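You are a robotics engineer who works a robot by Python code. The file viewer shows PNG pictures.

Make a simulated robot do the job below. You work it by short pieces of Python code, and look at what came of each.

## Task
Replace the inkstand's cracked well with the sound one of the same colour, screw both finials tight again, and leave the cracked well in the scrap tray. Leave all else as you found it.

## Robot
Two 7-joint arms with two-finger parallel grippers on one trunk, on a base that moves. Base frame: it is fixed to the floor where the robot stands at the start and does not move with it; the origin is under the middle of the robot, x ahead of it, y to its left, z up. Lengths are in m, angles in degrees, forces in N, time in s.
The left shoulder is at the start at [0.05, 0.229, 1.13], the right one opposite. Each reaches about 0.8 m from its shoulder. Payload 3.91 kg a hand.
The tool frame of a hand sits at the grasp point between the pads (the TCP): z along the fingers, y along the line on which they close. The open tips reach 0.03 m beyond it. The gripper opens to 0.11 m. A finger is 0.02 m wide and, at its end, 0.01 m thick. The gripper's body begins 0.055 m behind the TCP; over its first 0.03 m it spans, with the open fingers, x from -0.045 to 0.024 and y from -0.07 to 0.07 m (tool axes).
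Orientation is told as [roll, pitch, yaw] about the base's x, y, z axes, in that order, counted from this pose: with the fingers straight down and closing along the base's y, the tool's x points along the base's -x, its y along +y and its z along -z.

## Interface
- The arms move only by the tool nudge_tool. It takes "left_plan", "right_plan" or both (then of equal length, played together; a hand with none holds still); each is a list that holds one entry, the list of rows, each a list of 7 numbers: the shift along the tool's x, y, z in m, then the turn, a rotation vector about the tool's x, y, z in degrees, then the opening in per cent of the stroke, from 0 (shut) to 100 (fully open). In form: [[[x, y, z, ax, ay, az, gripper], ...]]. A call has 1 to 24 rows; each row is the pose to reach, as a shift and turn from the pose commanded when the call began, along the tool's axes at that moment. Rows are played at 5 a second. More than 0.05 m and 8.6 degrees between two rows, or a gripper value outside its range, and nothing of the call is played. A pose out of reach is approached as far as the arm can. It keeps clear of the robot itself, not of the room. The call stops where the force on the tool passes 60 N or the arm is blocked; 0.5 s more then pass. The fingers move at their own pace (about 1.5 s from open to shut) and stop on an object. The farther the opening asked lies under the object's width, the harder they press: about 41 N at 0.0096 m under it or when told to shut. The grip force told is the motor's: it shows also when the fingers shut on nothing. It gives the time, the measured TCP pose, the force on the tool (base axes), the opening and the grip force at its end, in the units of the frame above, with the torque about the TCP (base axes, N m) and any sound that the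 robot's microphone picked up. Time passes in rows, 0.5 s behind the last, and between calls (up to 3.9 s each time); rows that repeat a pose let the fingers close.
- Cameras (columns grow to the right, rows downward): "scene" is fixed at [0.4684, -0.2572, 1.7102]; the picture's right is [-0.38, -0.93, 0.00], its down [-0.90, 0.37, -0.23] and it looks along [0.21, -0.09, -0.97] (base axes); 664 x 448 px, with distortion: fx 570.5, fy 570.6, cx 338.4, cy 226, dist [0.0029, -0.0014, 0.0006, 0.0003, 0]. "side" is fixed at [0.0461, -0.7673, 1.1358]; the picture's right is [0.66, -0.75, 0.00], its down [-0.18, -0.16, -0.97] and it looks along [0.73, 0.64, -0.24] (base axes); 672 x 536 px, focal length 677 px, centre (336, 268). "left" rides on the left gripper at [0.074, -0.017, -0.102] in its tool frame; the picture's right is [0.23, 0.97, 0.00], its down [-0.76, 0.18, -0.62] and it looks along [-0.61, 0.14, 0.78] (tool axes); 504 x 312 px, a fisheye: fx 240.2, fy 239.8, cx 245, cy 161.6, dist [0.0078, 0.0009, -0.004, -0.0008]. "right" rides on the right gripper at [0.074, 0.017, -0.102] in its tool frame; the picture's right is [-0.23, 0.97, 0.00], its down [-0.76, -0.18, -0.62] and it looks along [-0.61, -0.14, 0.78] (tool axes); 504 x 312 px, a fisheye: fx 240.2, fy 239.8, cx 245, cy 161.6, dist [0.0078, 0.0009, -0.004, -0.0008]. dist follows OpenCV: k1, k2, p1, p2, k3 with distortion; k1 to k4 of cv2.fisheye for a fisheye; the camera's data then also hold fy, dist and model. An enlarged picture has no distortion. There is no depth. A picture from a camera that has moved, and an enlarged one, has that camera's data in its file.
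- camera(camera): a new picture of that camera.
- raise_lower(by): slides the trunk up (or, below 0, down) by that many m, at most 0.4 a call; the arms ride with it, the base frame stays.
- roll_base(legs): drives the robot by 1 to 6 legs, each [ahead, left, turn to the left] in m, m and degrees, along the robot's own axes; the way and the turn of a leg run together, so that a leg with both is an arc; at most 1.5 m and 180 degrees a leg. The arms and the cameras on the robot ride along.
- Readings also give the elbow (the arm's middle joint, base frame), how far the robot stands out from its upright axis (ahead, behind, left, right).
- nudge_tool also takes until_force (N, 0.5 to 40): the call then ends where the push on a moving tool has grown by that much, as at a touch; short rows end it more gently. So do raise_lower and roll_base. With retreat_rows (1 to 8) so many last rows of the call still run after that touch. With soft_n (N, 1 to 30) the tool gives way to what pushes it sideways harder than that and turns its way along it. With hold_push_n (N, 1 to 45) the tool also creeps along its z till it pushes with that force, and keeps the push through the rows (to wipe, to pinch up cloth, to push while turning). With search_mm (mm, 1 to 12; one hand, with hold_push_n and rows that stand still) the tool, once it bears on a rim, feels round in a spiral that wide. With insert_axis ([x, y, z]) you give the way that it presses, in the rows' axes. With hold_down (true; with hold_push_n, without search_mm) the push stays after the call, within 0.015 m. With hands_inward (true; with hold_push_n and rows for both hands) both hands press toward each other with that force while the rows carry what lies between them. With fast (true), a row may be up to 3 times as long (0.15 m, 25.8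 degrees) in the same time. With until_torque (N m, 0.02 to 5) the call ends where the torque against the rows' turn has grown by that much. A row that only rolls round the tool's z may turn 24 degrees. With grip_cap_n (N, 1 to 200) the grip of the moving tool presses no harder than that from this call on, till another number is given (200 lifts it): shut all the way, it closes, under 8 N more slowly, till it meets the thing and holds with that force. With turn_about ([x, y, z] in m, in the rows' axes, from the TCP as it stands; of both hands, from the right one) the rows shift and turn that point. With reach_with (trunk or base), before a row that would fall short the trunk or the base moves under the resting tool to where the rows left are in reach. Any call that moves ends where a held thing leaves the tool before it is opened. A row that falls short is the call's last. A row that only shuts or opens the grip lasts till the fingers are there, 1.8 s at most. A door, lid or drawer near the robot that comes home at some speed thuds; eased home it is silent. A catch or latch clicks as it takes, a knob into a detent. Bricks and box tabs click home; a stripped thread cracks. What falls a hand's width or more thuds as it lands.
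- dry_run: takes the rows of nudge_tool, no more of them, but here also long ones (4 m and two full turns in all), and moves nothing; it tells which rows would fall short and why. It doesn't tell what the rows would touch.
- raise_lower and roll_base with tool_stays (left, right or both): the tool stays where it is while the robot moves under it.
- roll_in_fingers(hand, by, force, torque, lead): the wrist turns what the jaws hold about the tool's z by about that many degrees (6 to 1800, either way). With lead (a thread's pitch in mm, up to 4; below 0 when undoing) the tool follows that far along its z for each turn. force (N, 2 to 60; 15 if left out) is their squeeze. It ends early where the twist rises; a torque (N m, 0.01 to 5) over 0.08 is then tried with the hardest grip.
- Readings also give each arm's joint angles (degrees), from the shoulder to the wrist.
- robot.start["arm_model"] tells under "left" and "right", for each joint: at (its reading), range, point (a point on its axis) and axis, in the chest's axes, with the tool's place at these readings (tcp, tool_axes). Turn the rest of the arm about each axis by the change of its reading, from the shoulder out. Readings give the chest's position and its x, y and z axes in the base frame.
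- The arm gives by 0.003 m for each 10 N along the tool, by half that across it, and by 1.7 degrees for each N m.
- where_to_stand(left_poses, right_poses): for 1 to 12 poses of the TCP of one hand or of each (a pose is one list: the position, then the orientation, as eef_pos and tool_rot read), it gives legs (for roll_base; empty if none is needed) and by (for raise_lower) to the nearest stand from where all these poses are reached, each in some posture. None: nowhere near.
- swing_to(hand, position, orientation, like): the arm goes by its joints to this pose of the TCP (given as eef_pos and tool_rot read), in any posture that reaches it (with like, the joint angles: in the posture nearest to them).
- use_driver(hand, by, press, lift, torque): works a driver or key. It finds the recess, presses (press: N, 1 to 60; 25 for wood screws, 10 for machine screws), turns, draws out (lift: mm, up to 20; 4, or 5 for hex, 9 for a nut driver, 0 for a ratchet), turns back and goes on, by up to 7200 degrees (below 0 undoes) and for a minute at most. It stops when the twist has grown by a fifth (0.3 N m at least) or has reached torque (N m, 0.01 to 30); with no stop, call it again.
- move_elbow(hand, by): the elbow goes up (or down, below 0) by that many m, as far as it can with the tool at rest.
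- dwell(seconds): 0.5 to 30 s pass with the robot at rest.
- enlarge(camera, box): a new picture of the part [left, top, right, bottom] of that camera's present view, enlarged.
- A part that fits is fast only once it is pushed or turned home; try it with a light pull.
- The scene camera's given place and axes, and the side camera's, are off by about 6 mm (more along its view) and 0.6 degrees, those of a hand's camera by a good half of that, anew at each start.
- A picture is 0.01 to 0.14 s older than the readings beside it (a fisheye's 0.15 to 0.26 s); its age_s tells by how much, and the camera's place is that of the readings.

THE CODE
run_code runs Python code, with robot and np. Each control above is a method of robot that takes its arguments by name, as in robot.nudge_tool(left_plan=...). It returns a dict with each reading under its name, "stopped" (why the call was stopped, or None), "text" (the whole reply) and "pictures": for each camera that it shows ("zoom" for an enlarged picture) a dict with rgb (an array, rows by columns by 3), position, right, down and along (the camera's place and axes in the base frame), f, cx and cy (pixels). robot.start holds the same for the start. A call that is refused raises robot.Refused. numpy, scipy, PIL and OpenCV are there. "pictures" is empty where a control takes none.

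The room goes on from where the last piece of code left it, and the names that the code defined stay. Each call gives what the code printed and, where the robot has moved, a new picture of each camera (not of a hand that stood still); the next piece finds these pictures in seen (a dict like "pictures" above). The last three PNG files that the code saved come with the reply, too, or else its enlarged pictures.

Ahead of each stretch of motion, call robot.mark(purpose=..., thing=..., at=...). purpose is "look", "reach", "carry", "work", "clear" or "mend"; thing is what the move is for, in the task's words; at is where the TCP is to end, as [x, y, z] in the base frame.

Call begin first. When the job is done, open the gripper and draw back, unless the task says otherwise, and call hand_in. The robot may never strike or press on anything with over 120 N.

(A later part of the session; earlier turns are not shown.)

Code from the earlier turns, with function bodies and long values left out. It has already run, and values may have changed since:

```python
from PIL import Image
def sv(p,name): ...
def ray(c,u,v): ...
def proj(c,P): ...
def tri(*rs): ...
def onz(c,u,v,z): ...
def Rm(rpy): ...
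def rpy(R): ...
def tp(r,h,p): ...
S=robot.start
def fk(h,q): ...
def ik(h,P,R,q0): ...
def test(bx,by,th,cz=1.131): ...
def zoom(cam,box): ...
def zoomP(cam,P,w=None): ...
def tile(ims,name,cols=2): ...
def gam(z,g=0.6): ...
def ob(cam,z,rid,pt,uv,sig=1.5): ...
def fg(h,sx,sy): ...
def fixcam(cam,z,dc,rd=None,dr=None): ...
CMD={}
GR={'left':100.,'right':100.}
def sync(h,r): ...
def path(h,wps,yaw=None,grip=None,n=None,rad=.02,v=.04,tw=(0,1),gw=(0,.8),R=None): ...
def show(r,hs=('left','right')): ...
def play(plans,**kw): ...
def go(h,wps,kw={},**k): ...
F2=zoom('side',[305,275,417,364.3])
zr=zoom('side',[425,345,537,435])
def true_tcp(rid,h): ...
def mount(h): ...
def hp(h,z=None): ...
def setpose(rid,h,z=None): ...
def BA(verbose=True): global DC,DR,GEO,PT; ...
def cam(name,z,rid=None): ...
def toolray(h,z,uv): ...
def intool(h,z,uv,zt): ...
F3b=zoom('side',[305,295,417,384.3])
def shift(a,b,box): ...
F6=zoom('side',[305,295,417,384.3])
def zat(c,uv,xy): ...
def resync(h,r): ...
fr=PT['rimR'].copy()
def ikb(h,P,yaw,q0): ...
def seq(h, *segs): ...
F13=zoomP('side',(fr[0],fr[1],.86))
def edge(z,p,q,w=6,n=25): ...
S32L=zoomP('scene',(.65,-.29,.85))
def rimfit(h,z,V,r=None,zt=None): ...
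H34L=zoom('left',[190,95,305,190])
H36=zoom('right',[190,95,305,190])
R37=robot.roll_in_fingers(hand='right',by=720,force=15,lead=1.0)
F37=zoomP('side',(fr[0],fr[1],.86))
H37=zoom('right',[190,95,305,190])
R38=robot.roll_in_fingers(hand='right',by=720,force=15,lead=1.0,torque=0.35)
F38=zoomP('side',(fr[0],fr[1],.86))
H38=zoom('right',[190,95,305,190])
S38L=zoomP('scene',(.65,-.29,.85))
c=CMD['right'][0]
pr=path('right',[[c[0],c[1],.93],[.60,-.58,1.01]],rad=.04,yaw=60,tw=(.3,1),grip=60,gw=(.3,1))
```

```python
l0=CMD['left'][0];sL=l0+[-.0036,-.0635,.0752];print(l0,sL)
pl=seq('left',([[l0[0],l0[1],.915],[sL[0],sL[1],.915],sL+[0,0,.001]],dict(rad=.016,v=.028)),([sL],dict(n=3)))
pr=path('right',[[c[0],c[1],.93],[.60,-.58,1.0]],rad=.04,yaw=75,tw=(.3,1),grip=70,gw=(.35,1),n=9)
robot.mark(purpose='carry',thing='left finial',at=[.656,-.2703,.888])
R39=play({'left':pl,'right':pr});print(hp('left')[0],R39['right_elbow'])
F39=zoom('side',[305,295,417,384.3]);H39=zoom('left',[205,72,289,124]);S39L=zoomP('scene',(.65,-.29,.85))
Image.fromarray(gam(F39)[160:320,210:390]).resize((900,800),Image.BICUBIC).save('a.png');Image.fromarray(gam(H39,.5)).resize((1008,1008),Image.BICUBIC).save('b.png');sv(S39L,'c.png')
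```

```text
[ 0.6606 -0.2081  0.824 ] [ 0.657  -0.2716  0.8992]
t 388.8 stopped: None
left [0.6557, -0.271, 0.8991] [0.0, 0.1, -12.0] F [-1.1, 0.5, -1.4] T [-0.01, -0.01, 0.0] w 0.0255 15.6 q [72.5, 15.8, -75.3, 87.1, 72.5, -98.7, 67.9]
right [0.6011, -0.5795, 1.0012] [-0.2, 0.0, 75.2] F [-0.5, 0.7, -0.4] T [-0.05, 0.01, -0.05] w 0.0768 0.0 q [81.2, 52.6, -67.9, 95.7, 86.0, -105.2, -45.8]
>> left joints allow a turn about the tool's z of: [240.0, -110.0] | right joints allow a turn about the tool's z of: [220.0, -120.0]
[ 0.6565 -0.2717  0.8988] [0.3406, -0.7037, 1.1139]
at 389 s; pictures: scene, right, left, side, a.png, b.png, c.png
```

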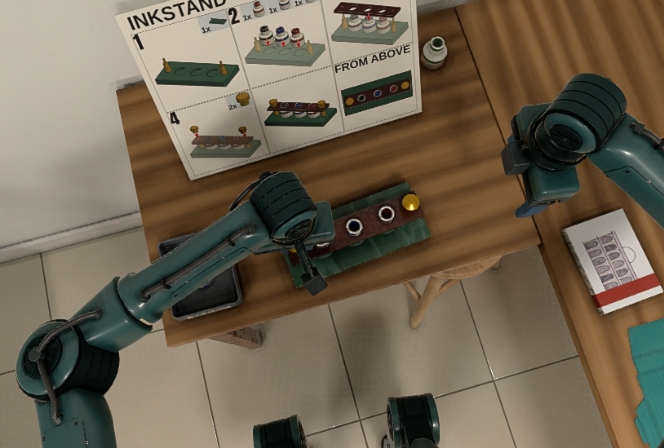

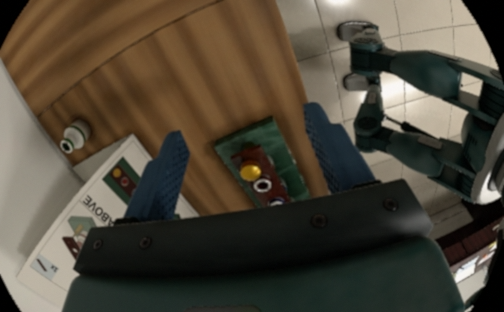

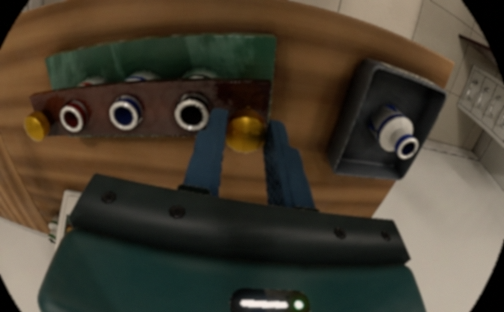

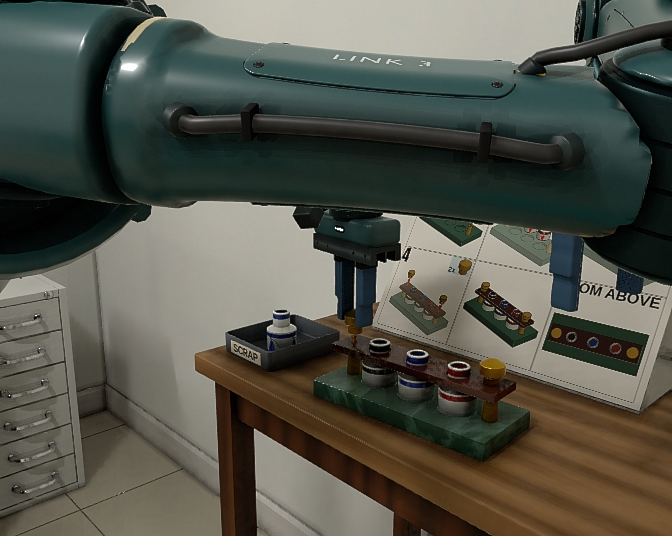

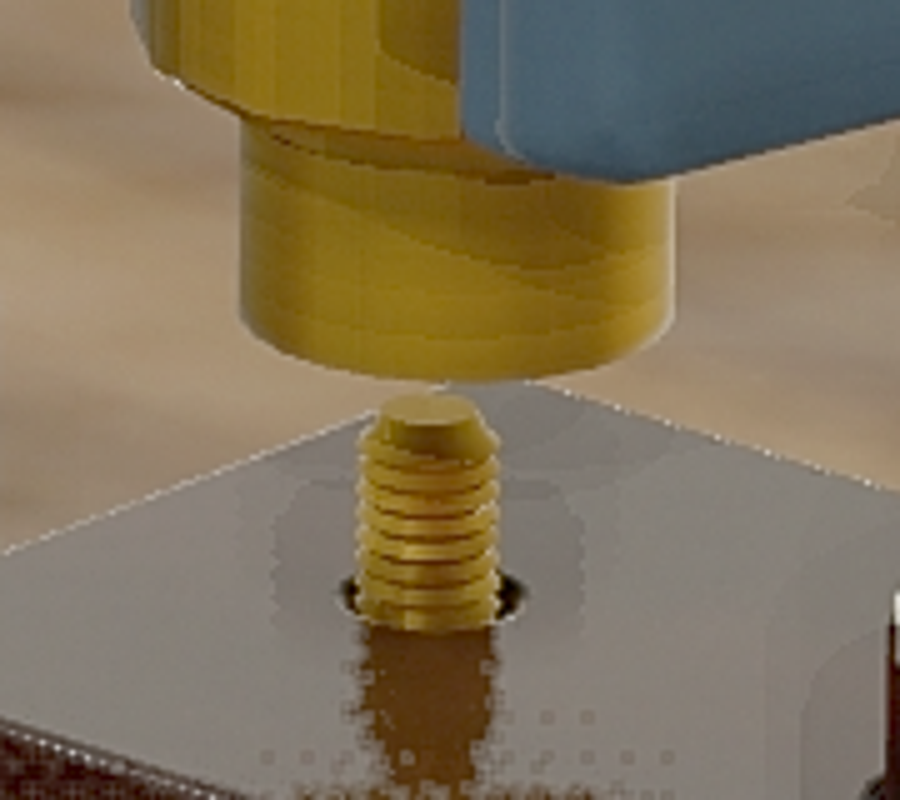

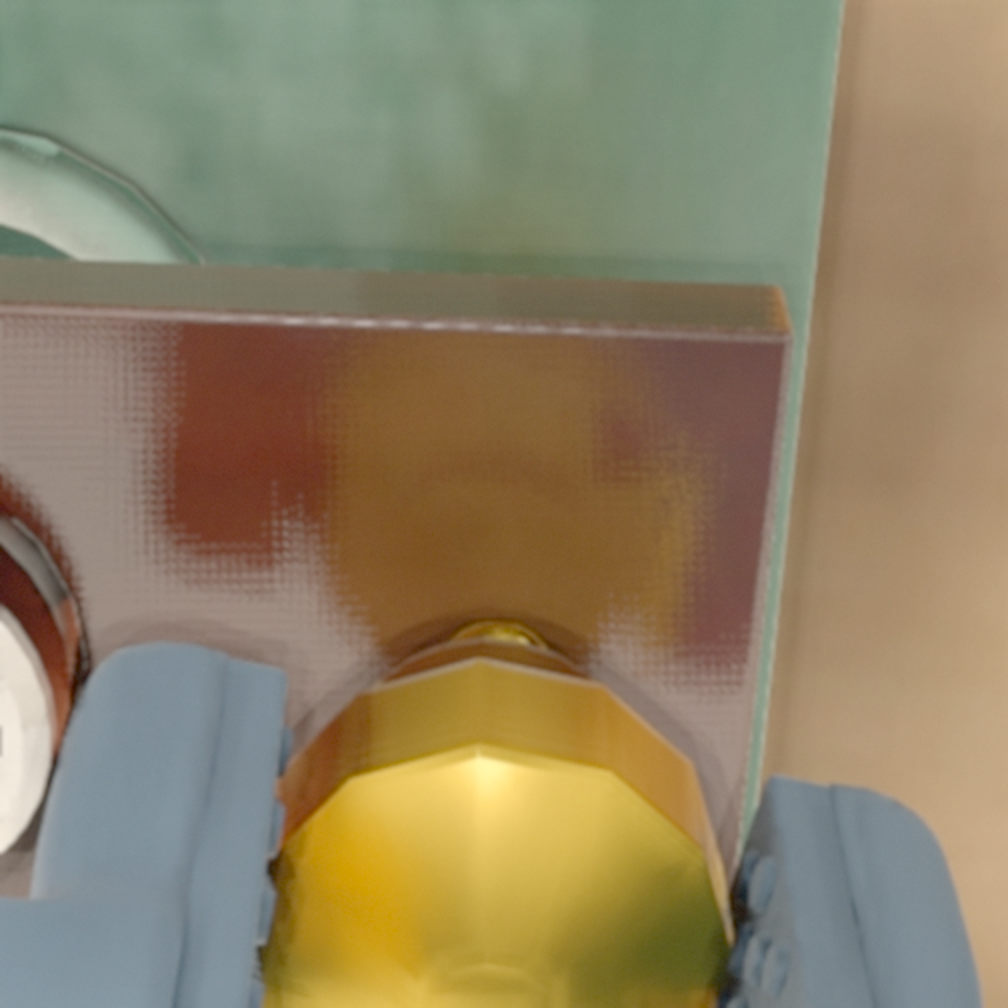

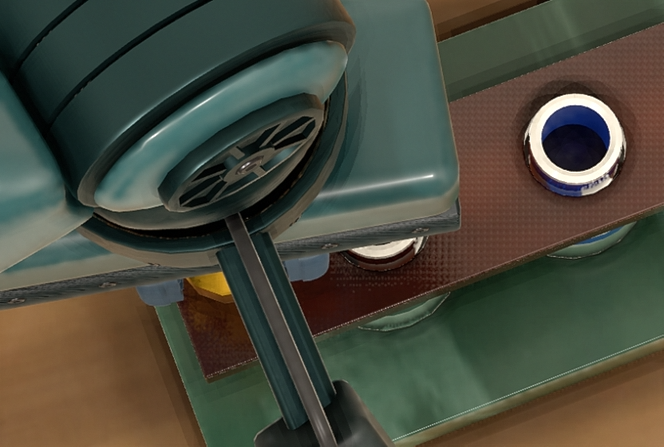

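```python
s_=intool('left',H39,(248.5,330),.899-.8415);print('stud',s_*1000,intool('left',H39,(248.5,310.5),.899-.8415)*1000)
f_=rimfit('left',H39,np.array([(479,752),(612,773),(348,777),(283,858),(697,852)])/2,r=.0135);f2=rimfit('left',H39,np.array([(479,752),(612,773),(348,777),(283,858),(697,852)])/2,zt=.0203);print(f_*1000,f2*1000)
dy=s_[1]-0.0;dx=(1.14e-3-.6*dy)/.8;print(dx*1000,dy*1000)
assert abs(dx)<.0025 and abs(dy)<.002
t=CMD['left'][0]+CMD['left'][1]@np.array([dx,dy,0])
R40=play({'left':seq('left',([t+[0,0,-.001]],dict(n=2)),([t+[0,0,-.014]],dict(n=7)))},until_force=3)
print(hp('left')[0])
F40=zoom('side',[305,295,417,384.3]);H40=zoom('left',[190,95,305,190])
tile([gam(F6),gam(F40)],'a.png');tile([gam(H34L),gam(H40)],'b.png')
```

```text
stud [ 0.0403  0.4783 57.5   ] [ 2.698  -0.1536 57.5   ]
[-3.95    0.8435 27.4493] [ 0.4936 -0.2217 12.6944]
1.0662773449191825 0.47829687344108984
t 390.9 stopped: stopped in row 8 (left hand): the force on the tool changed by as much as was asked; the commanded pose now lies on the row's line, as far along as the tool got
left [0.6558, -0.2701, 0.8896] [0.0, 0.1, -12.0] F [0.6, -0.3, 0.8] T [0.01, -0.01, 0.02] w 0.0255 15.1 q [71.6, 15.9, -75.7, 87.0, 71.7, -97.9, 67.7]
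>> left joints allow a turn about the tool's z of: [240.0, -110.0] | stopped in row 8 (left hand): the force on the tool changed by as much as was asked; the commanded pose now lies on the row's line, as far along as the tool got
[ 0.6548 -0.2698  0.889 ]
at 391 s; pictures: scene, left, side, a.png, b.png
```

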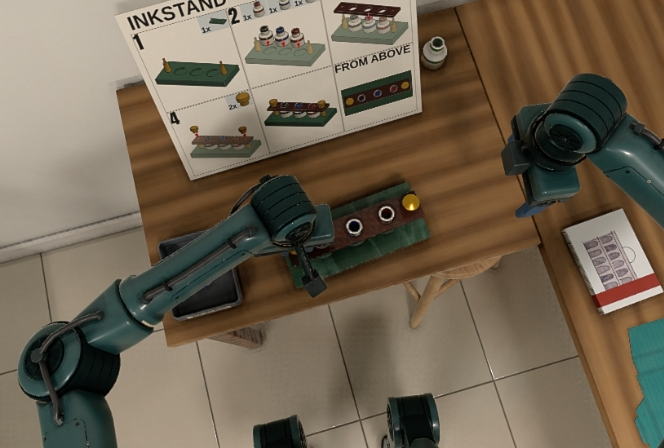

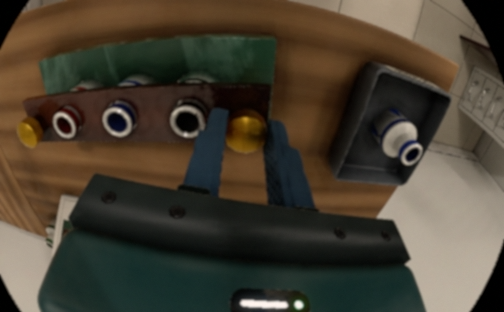

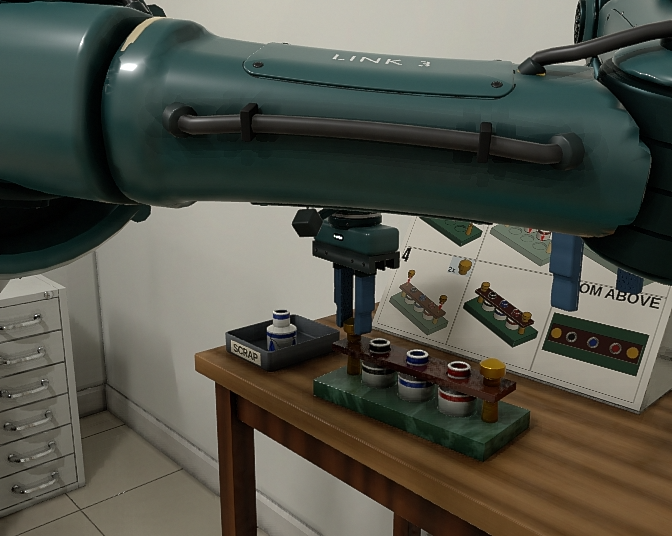

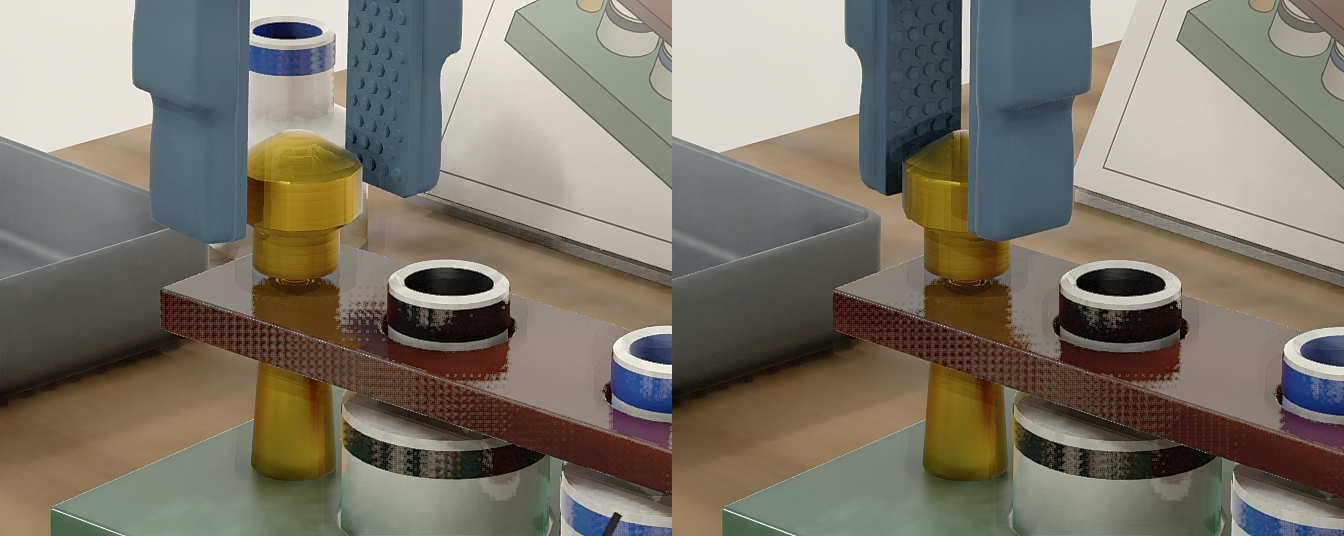

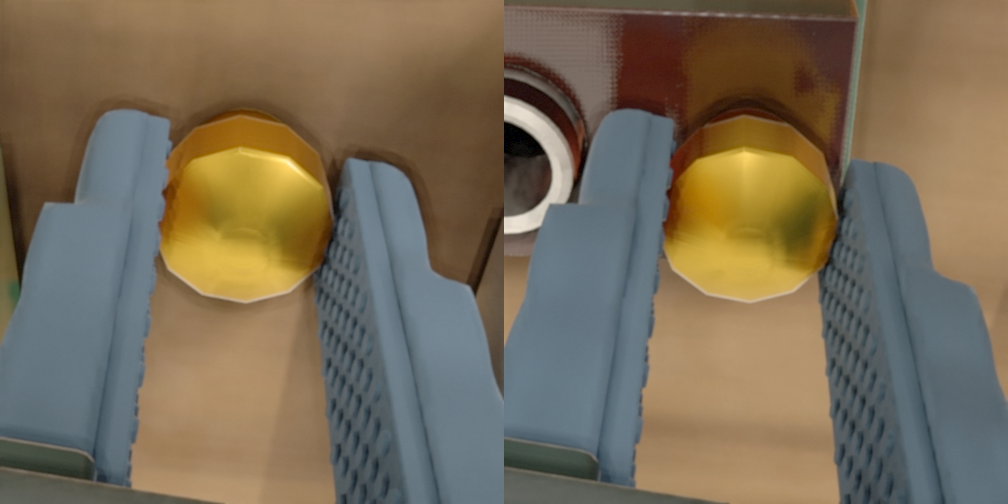

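```python
robot.mark(purpose='work',thing='left finial',at=[.6555,-.270,.8855])
R41=robot.roll_in_fingers(hand='left',by=720,force=15,lead=1.0)
show(R41,['left']);print(hp('left')[0],R41['left_elbow'])
F41=zoom('side',[305,295,417,384.3]);H41=zoom('left',[190,95,305,190])
tile([gam(F3b),gam(F41)],'a.png');tile([gam(H40),gam(H41)],'b.png');print(shift(F3b,F41,(30,460,200,535)))
```

```text
t 428.2 stopped: None
left [0.6556, -0.271, 0.8868] [-0.2, 0.1, 167.3] F [0.6, -0.4, -0.5] T [0.05, 0.01, 0.01] w 0.0399 0.0 q [69.0, 15.2, -72.9, 86.7, 68.7, -99.6, -114.0]
>> fingers rolled: 720.0 | strokes: 5
[ 0.6554 -0.2705  0.8856] [0.5804, 0.0176, 1.0333]
(-1, 0, 0.922)
at 428 s; pictures: scene, left, side, a.png, b.png
```

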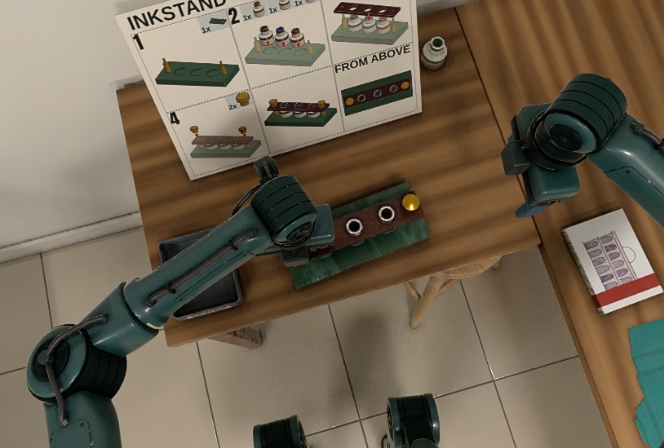

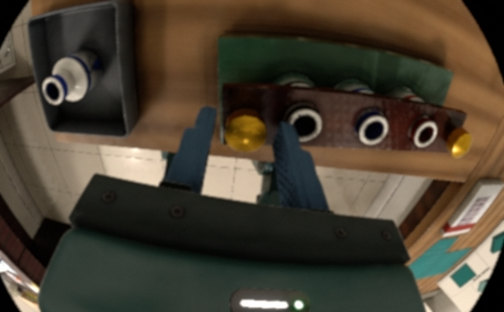

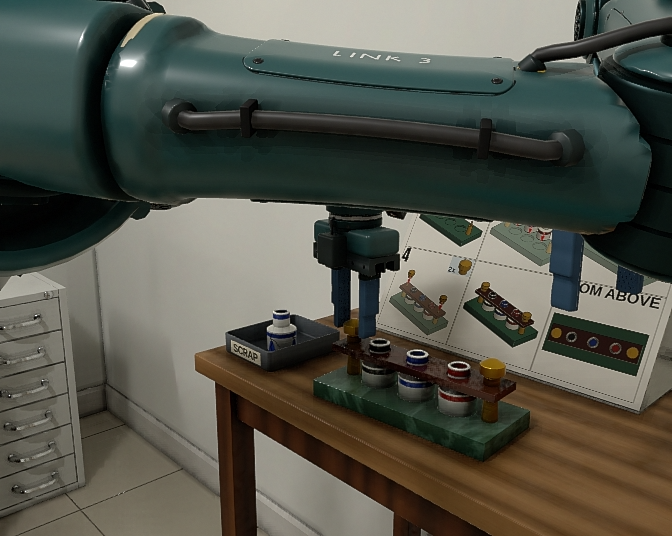

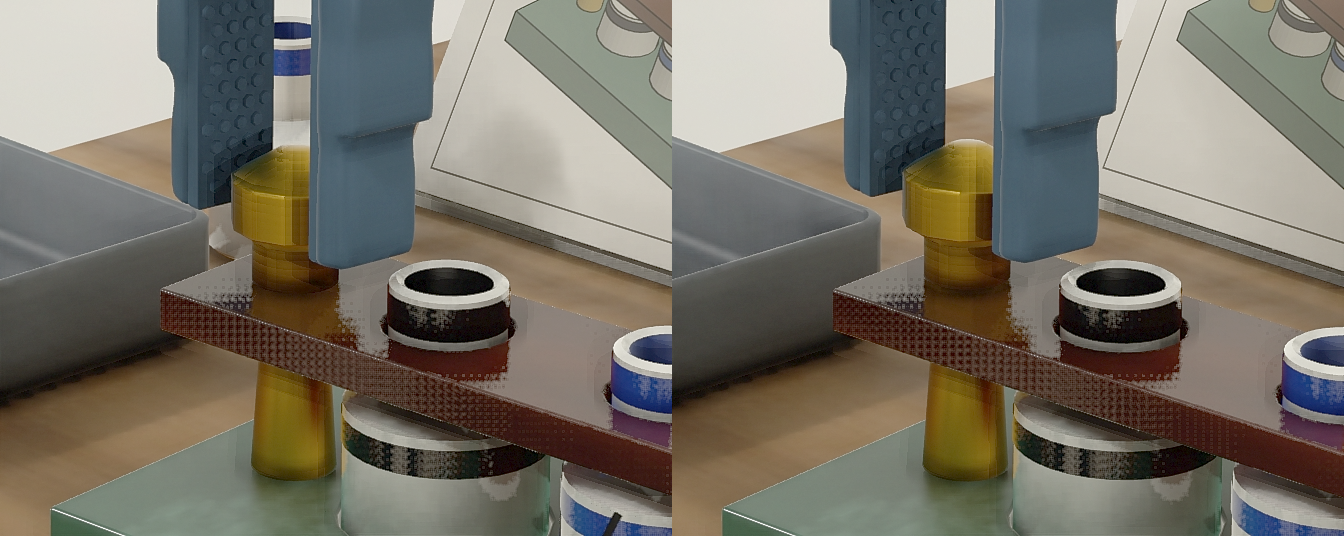

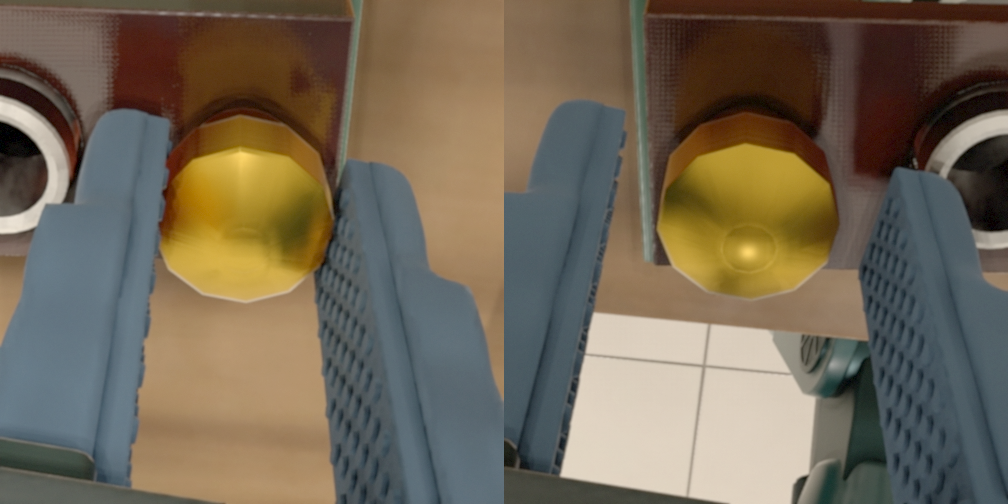

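```python
R42=robot.roll_in_fingers(hand='left',by=720,force=15,lead=1.0,torque=0.35)
show(R42,['left']);print(hp('left')[0],R42['left_elbow'])
F42=zoom('side',[305,295,417,384.3]);H42=zoom('left',[190,95,305,190])
tile([gam(F3b),gam(F42)],'a.png');tile([gam(H41),gam(H42)],'b.png');print(shift(F3b,F42,(30,460,200,535)))
```

```text
t 471.4 stopped: the twist at the wrist rose to the torque asked for
left [0.6576, -0.2707, 0.8854] [0.2, 0.2, -91.1] F [-0.2, 0.0, 0.7] T [0.02, -0.01, 0.04] w 0.04 0.0 q [57.9, 10.2, -57.5, 86.6, 54.4, -110.2, -18.4]
>> fingers rolled: 430.0 | strokes: 5 | stopped: the twist at the wrist rose to the torque asked for
[ 0.6545 -0.2712  0.8832] [0.5545, -0.0057, 0.9793]
(1, 1, 0.906)
at 471 s; pictures: scene, left, side, a.png, b.png
```

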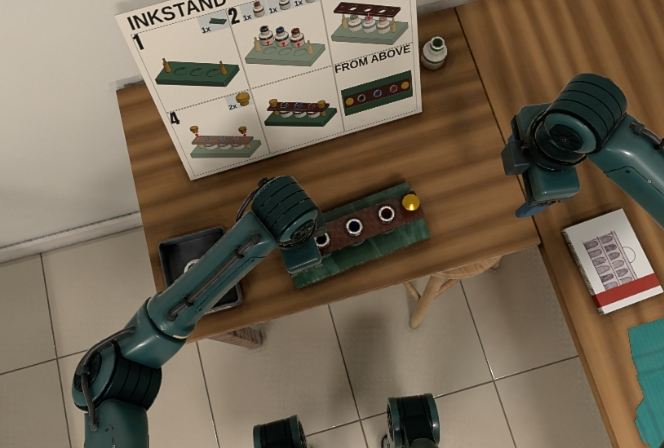

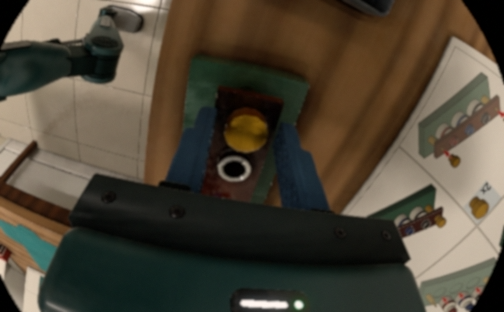

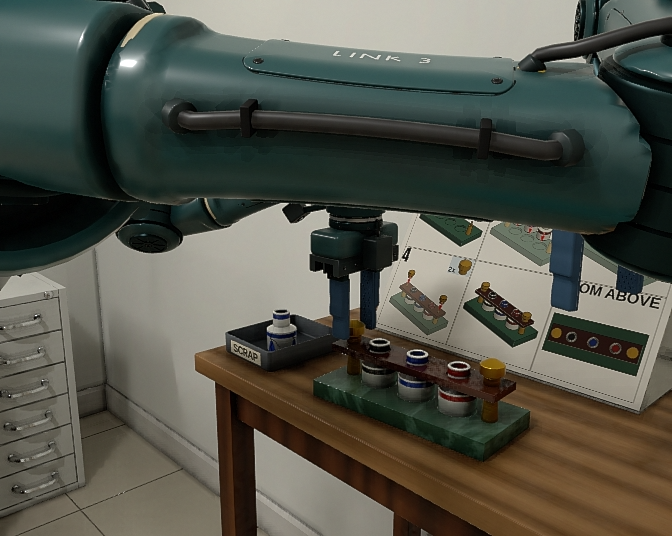

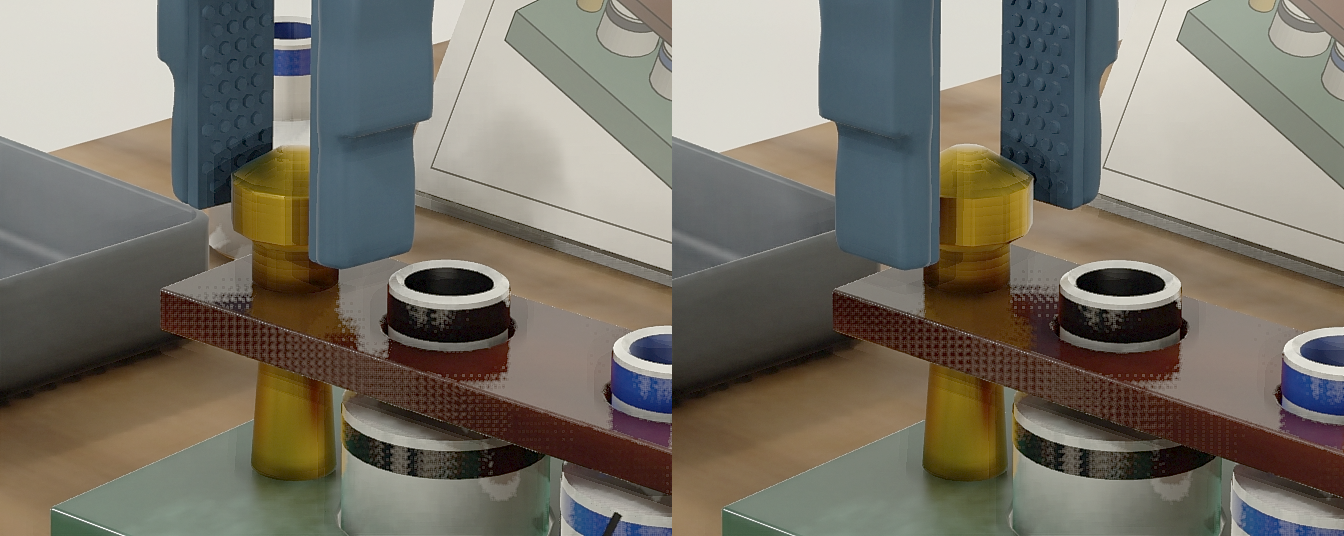

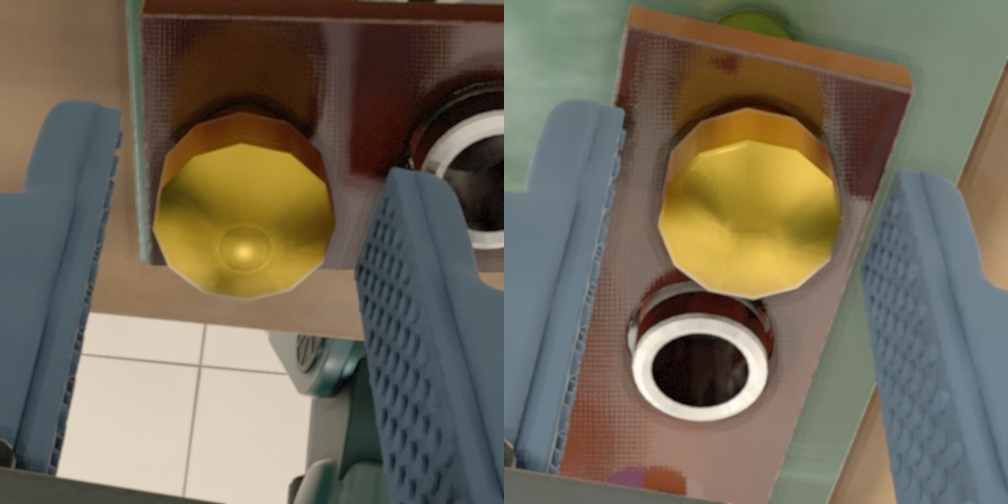

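```python
Fa=zoom('side',[305,275,417,364.3]);Fr=zoom('side',[425,345,537,435])
up=lambda z,b,k=4:np.array(Image.fromarray(gam(z)[b[1]:b[3],b[0]:b[2]]).resize(((b[2]-b[0])*k,(b[3]-b[1])*k),Image.BICUBIC))
tile([up(F2,(220,250,380,430)),up(Fa,(220,250,380,430))],'a.png');tile([up(zr,(320,60,495,265)),up(Fr,(320,60,495,265))],'b.png')
print(shift(F2,Fa,(285,300,370,420)),shift(zr,Fr,(320,65,495,255)))
```

```text
(-284, -295, 0.767) (0, 0, 0.976)
at 471 s; pictures: a.png, b.png
```

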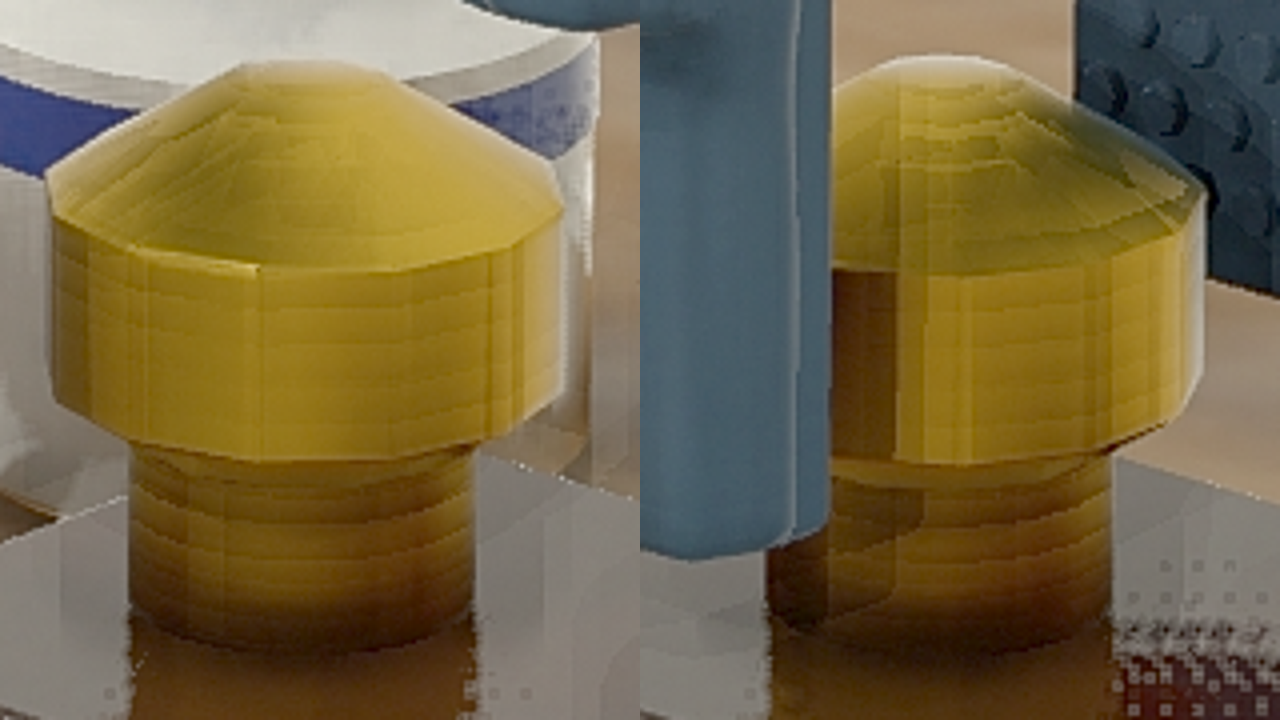

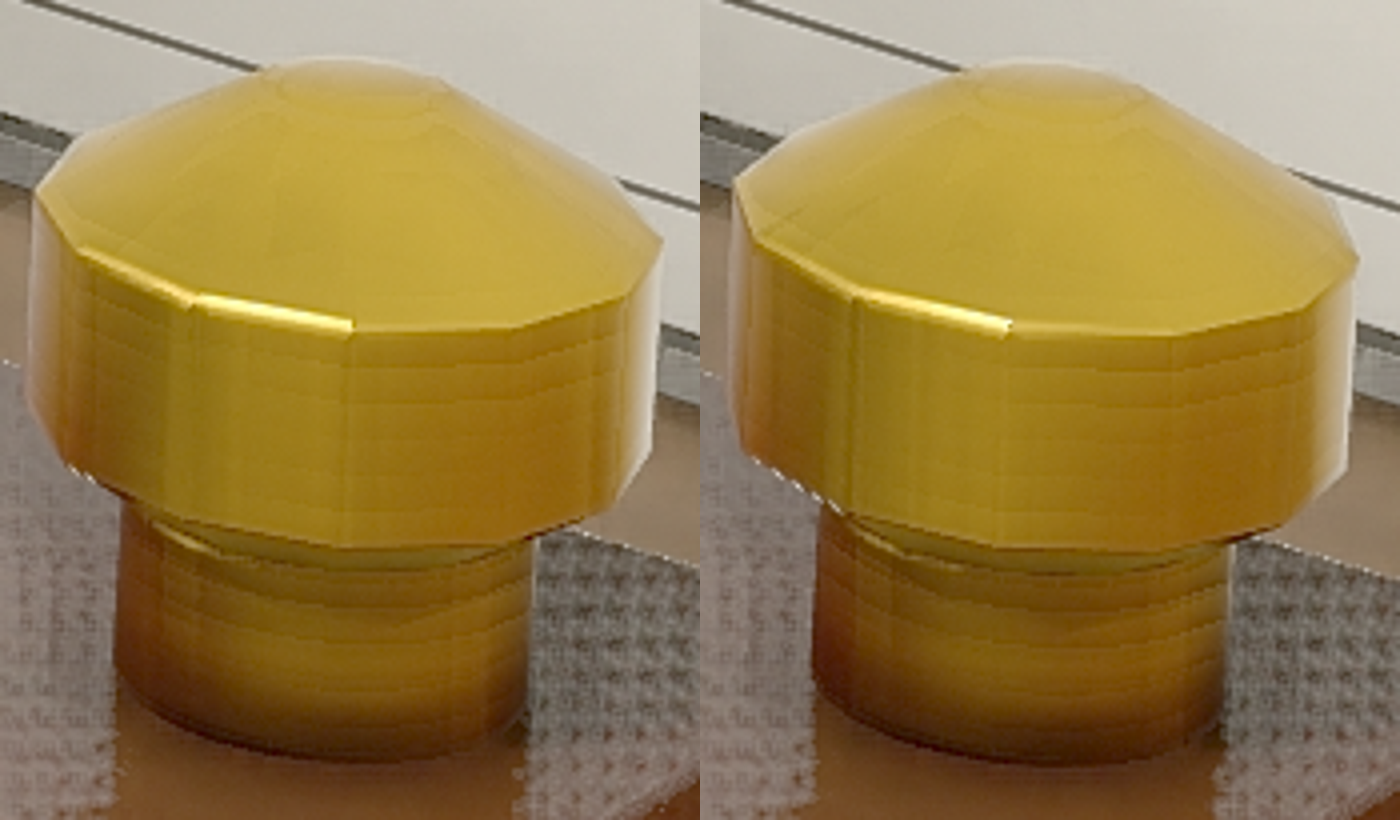

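```python
resync('left',R42);GR['left']=36.4;c=CMD['left'][0]
pl=path('left',[[c[0],c[1],.93],[.57,-.15,1.0]],rad=.04,yaw=-60,tw=(.3,1),grip=90,gw=(.35,1),n=9)
print(robot.dry_run(left_plan=[pl[0]])['text'])
robot.mark(purpose='clear',thing='left finial',at=[.57,-.15,1.0])
R43=play({'left':pl})
a=zoom('scene',[260,165,450,300]);b=zoom('side',[210,280,545,470]);c_=robot.camera(camera='scene')['pictures']['scene']
sv(a,'a.png');sv(b,'b.png');tile([S['pictures']['scene'],c_],'c.png')
```

```text
sync left [ 0.6561 -0.271   0.8843] [  0.1552   0.1021 -91.1126]
every row is in reach
t 473.6 stopped: None
left [0.5687, -0.1503, 1.0006] [0.2, -0.1, -60.1] F [0.7, 0.3, -0.8] T [0.0, 0.01, -0.01] w 0.0995 0.0 q [88.5, 40.5, -76.9, 122.1, 95.4, -100.9, 34.0]
>> left joints allow a turn about the tool's z of: [200.0, -140.0]
at 474 s; pictures: scene, left, side, a.png, b.png, c.png
```

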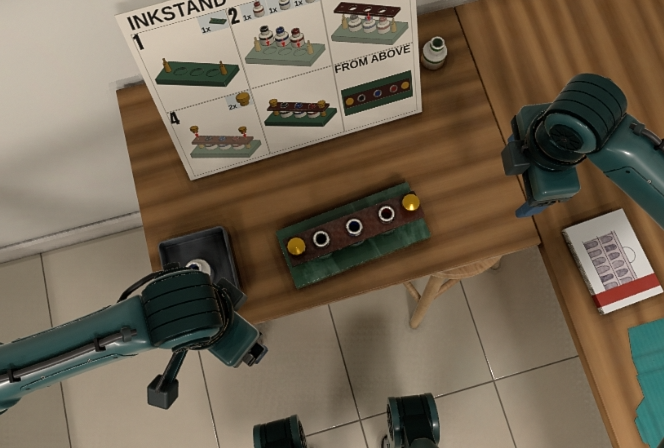

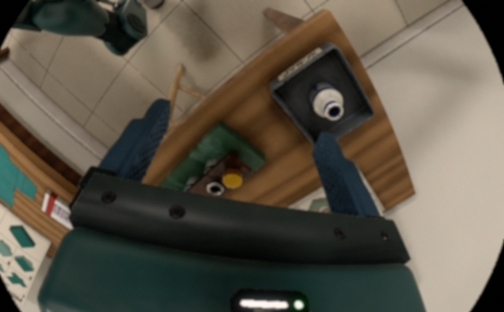

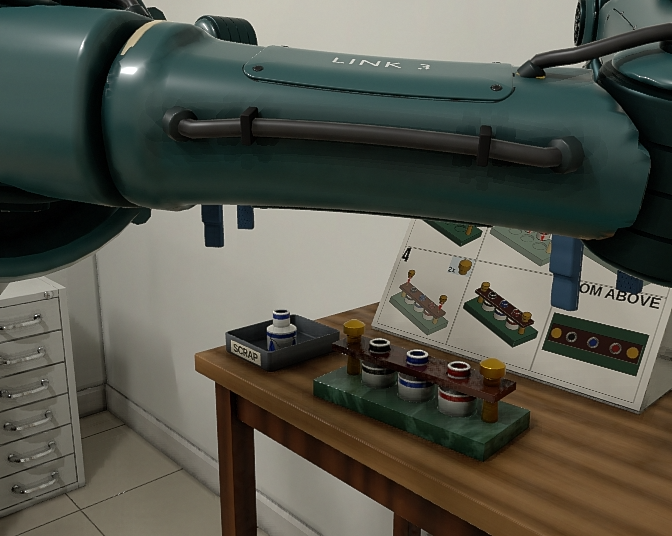

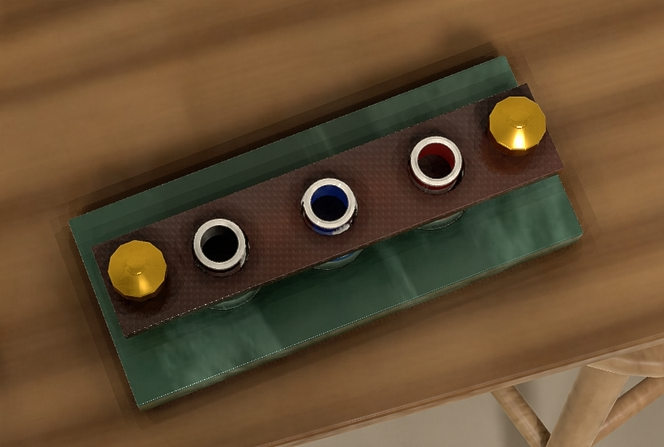

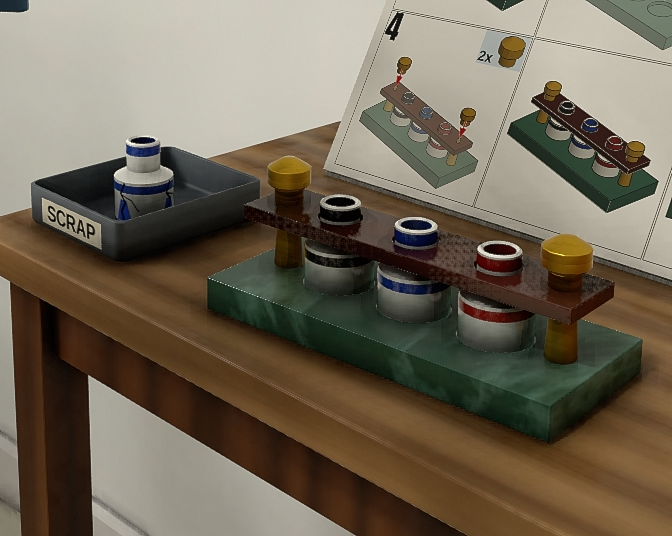

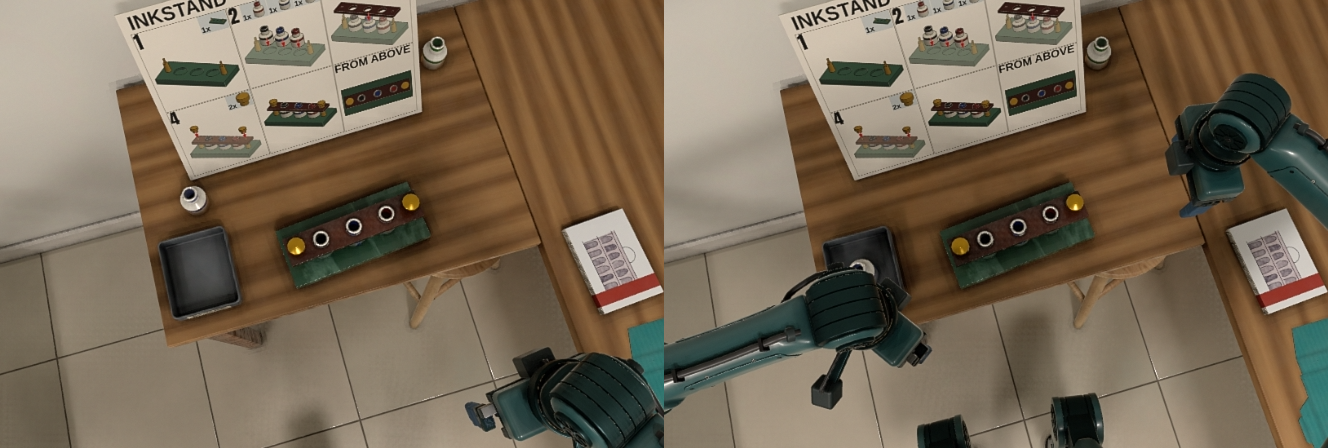

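Request:
hand_in()

```text
Handed in.
```

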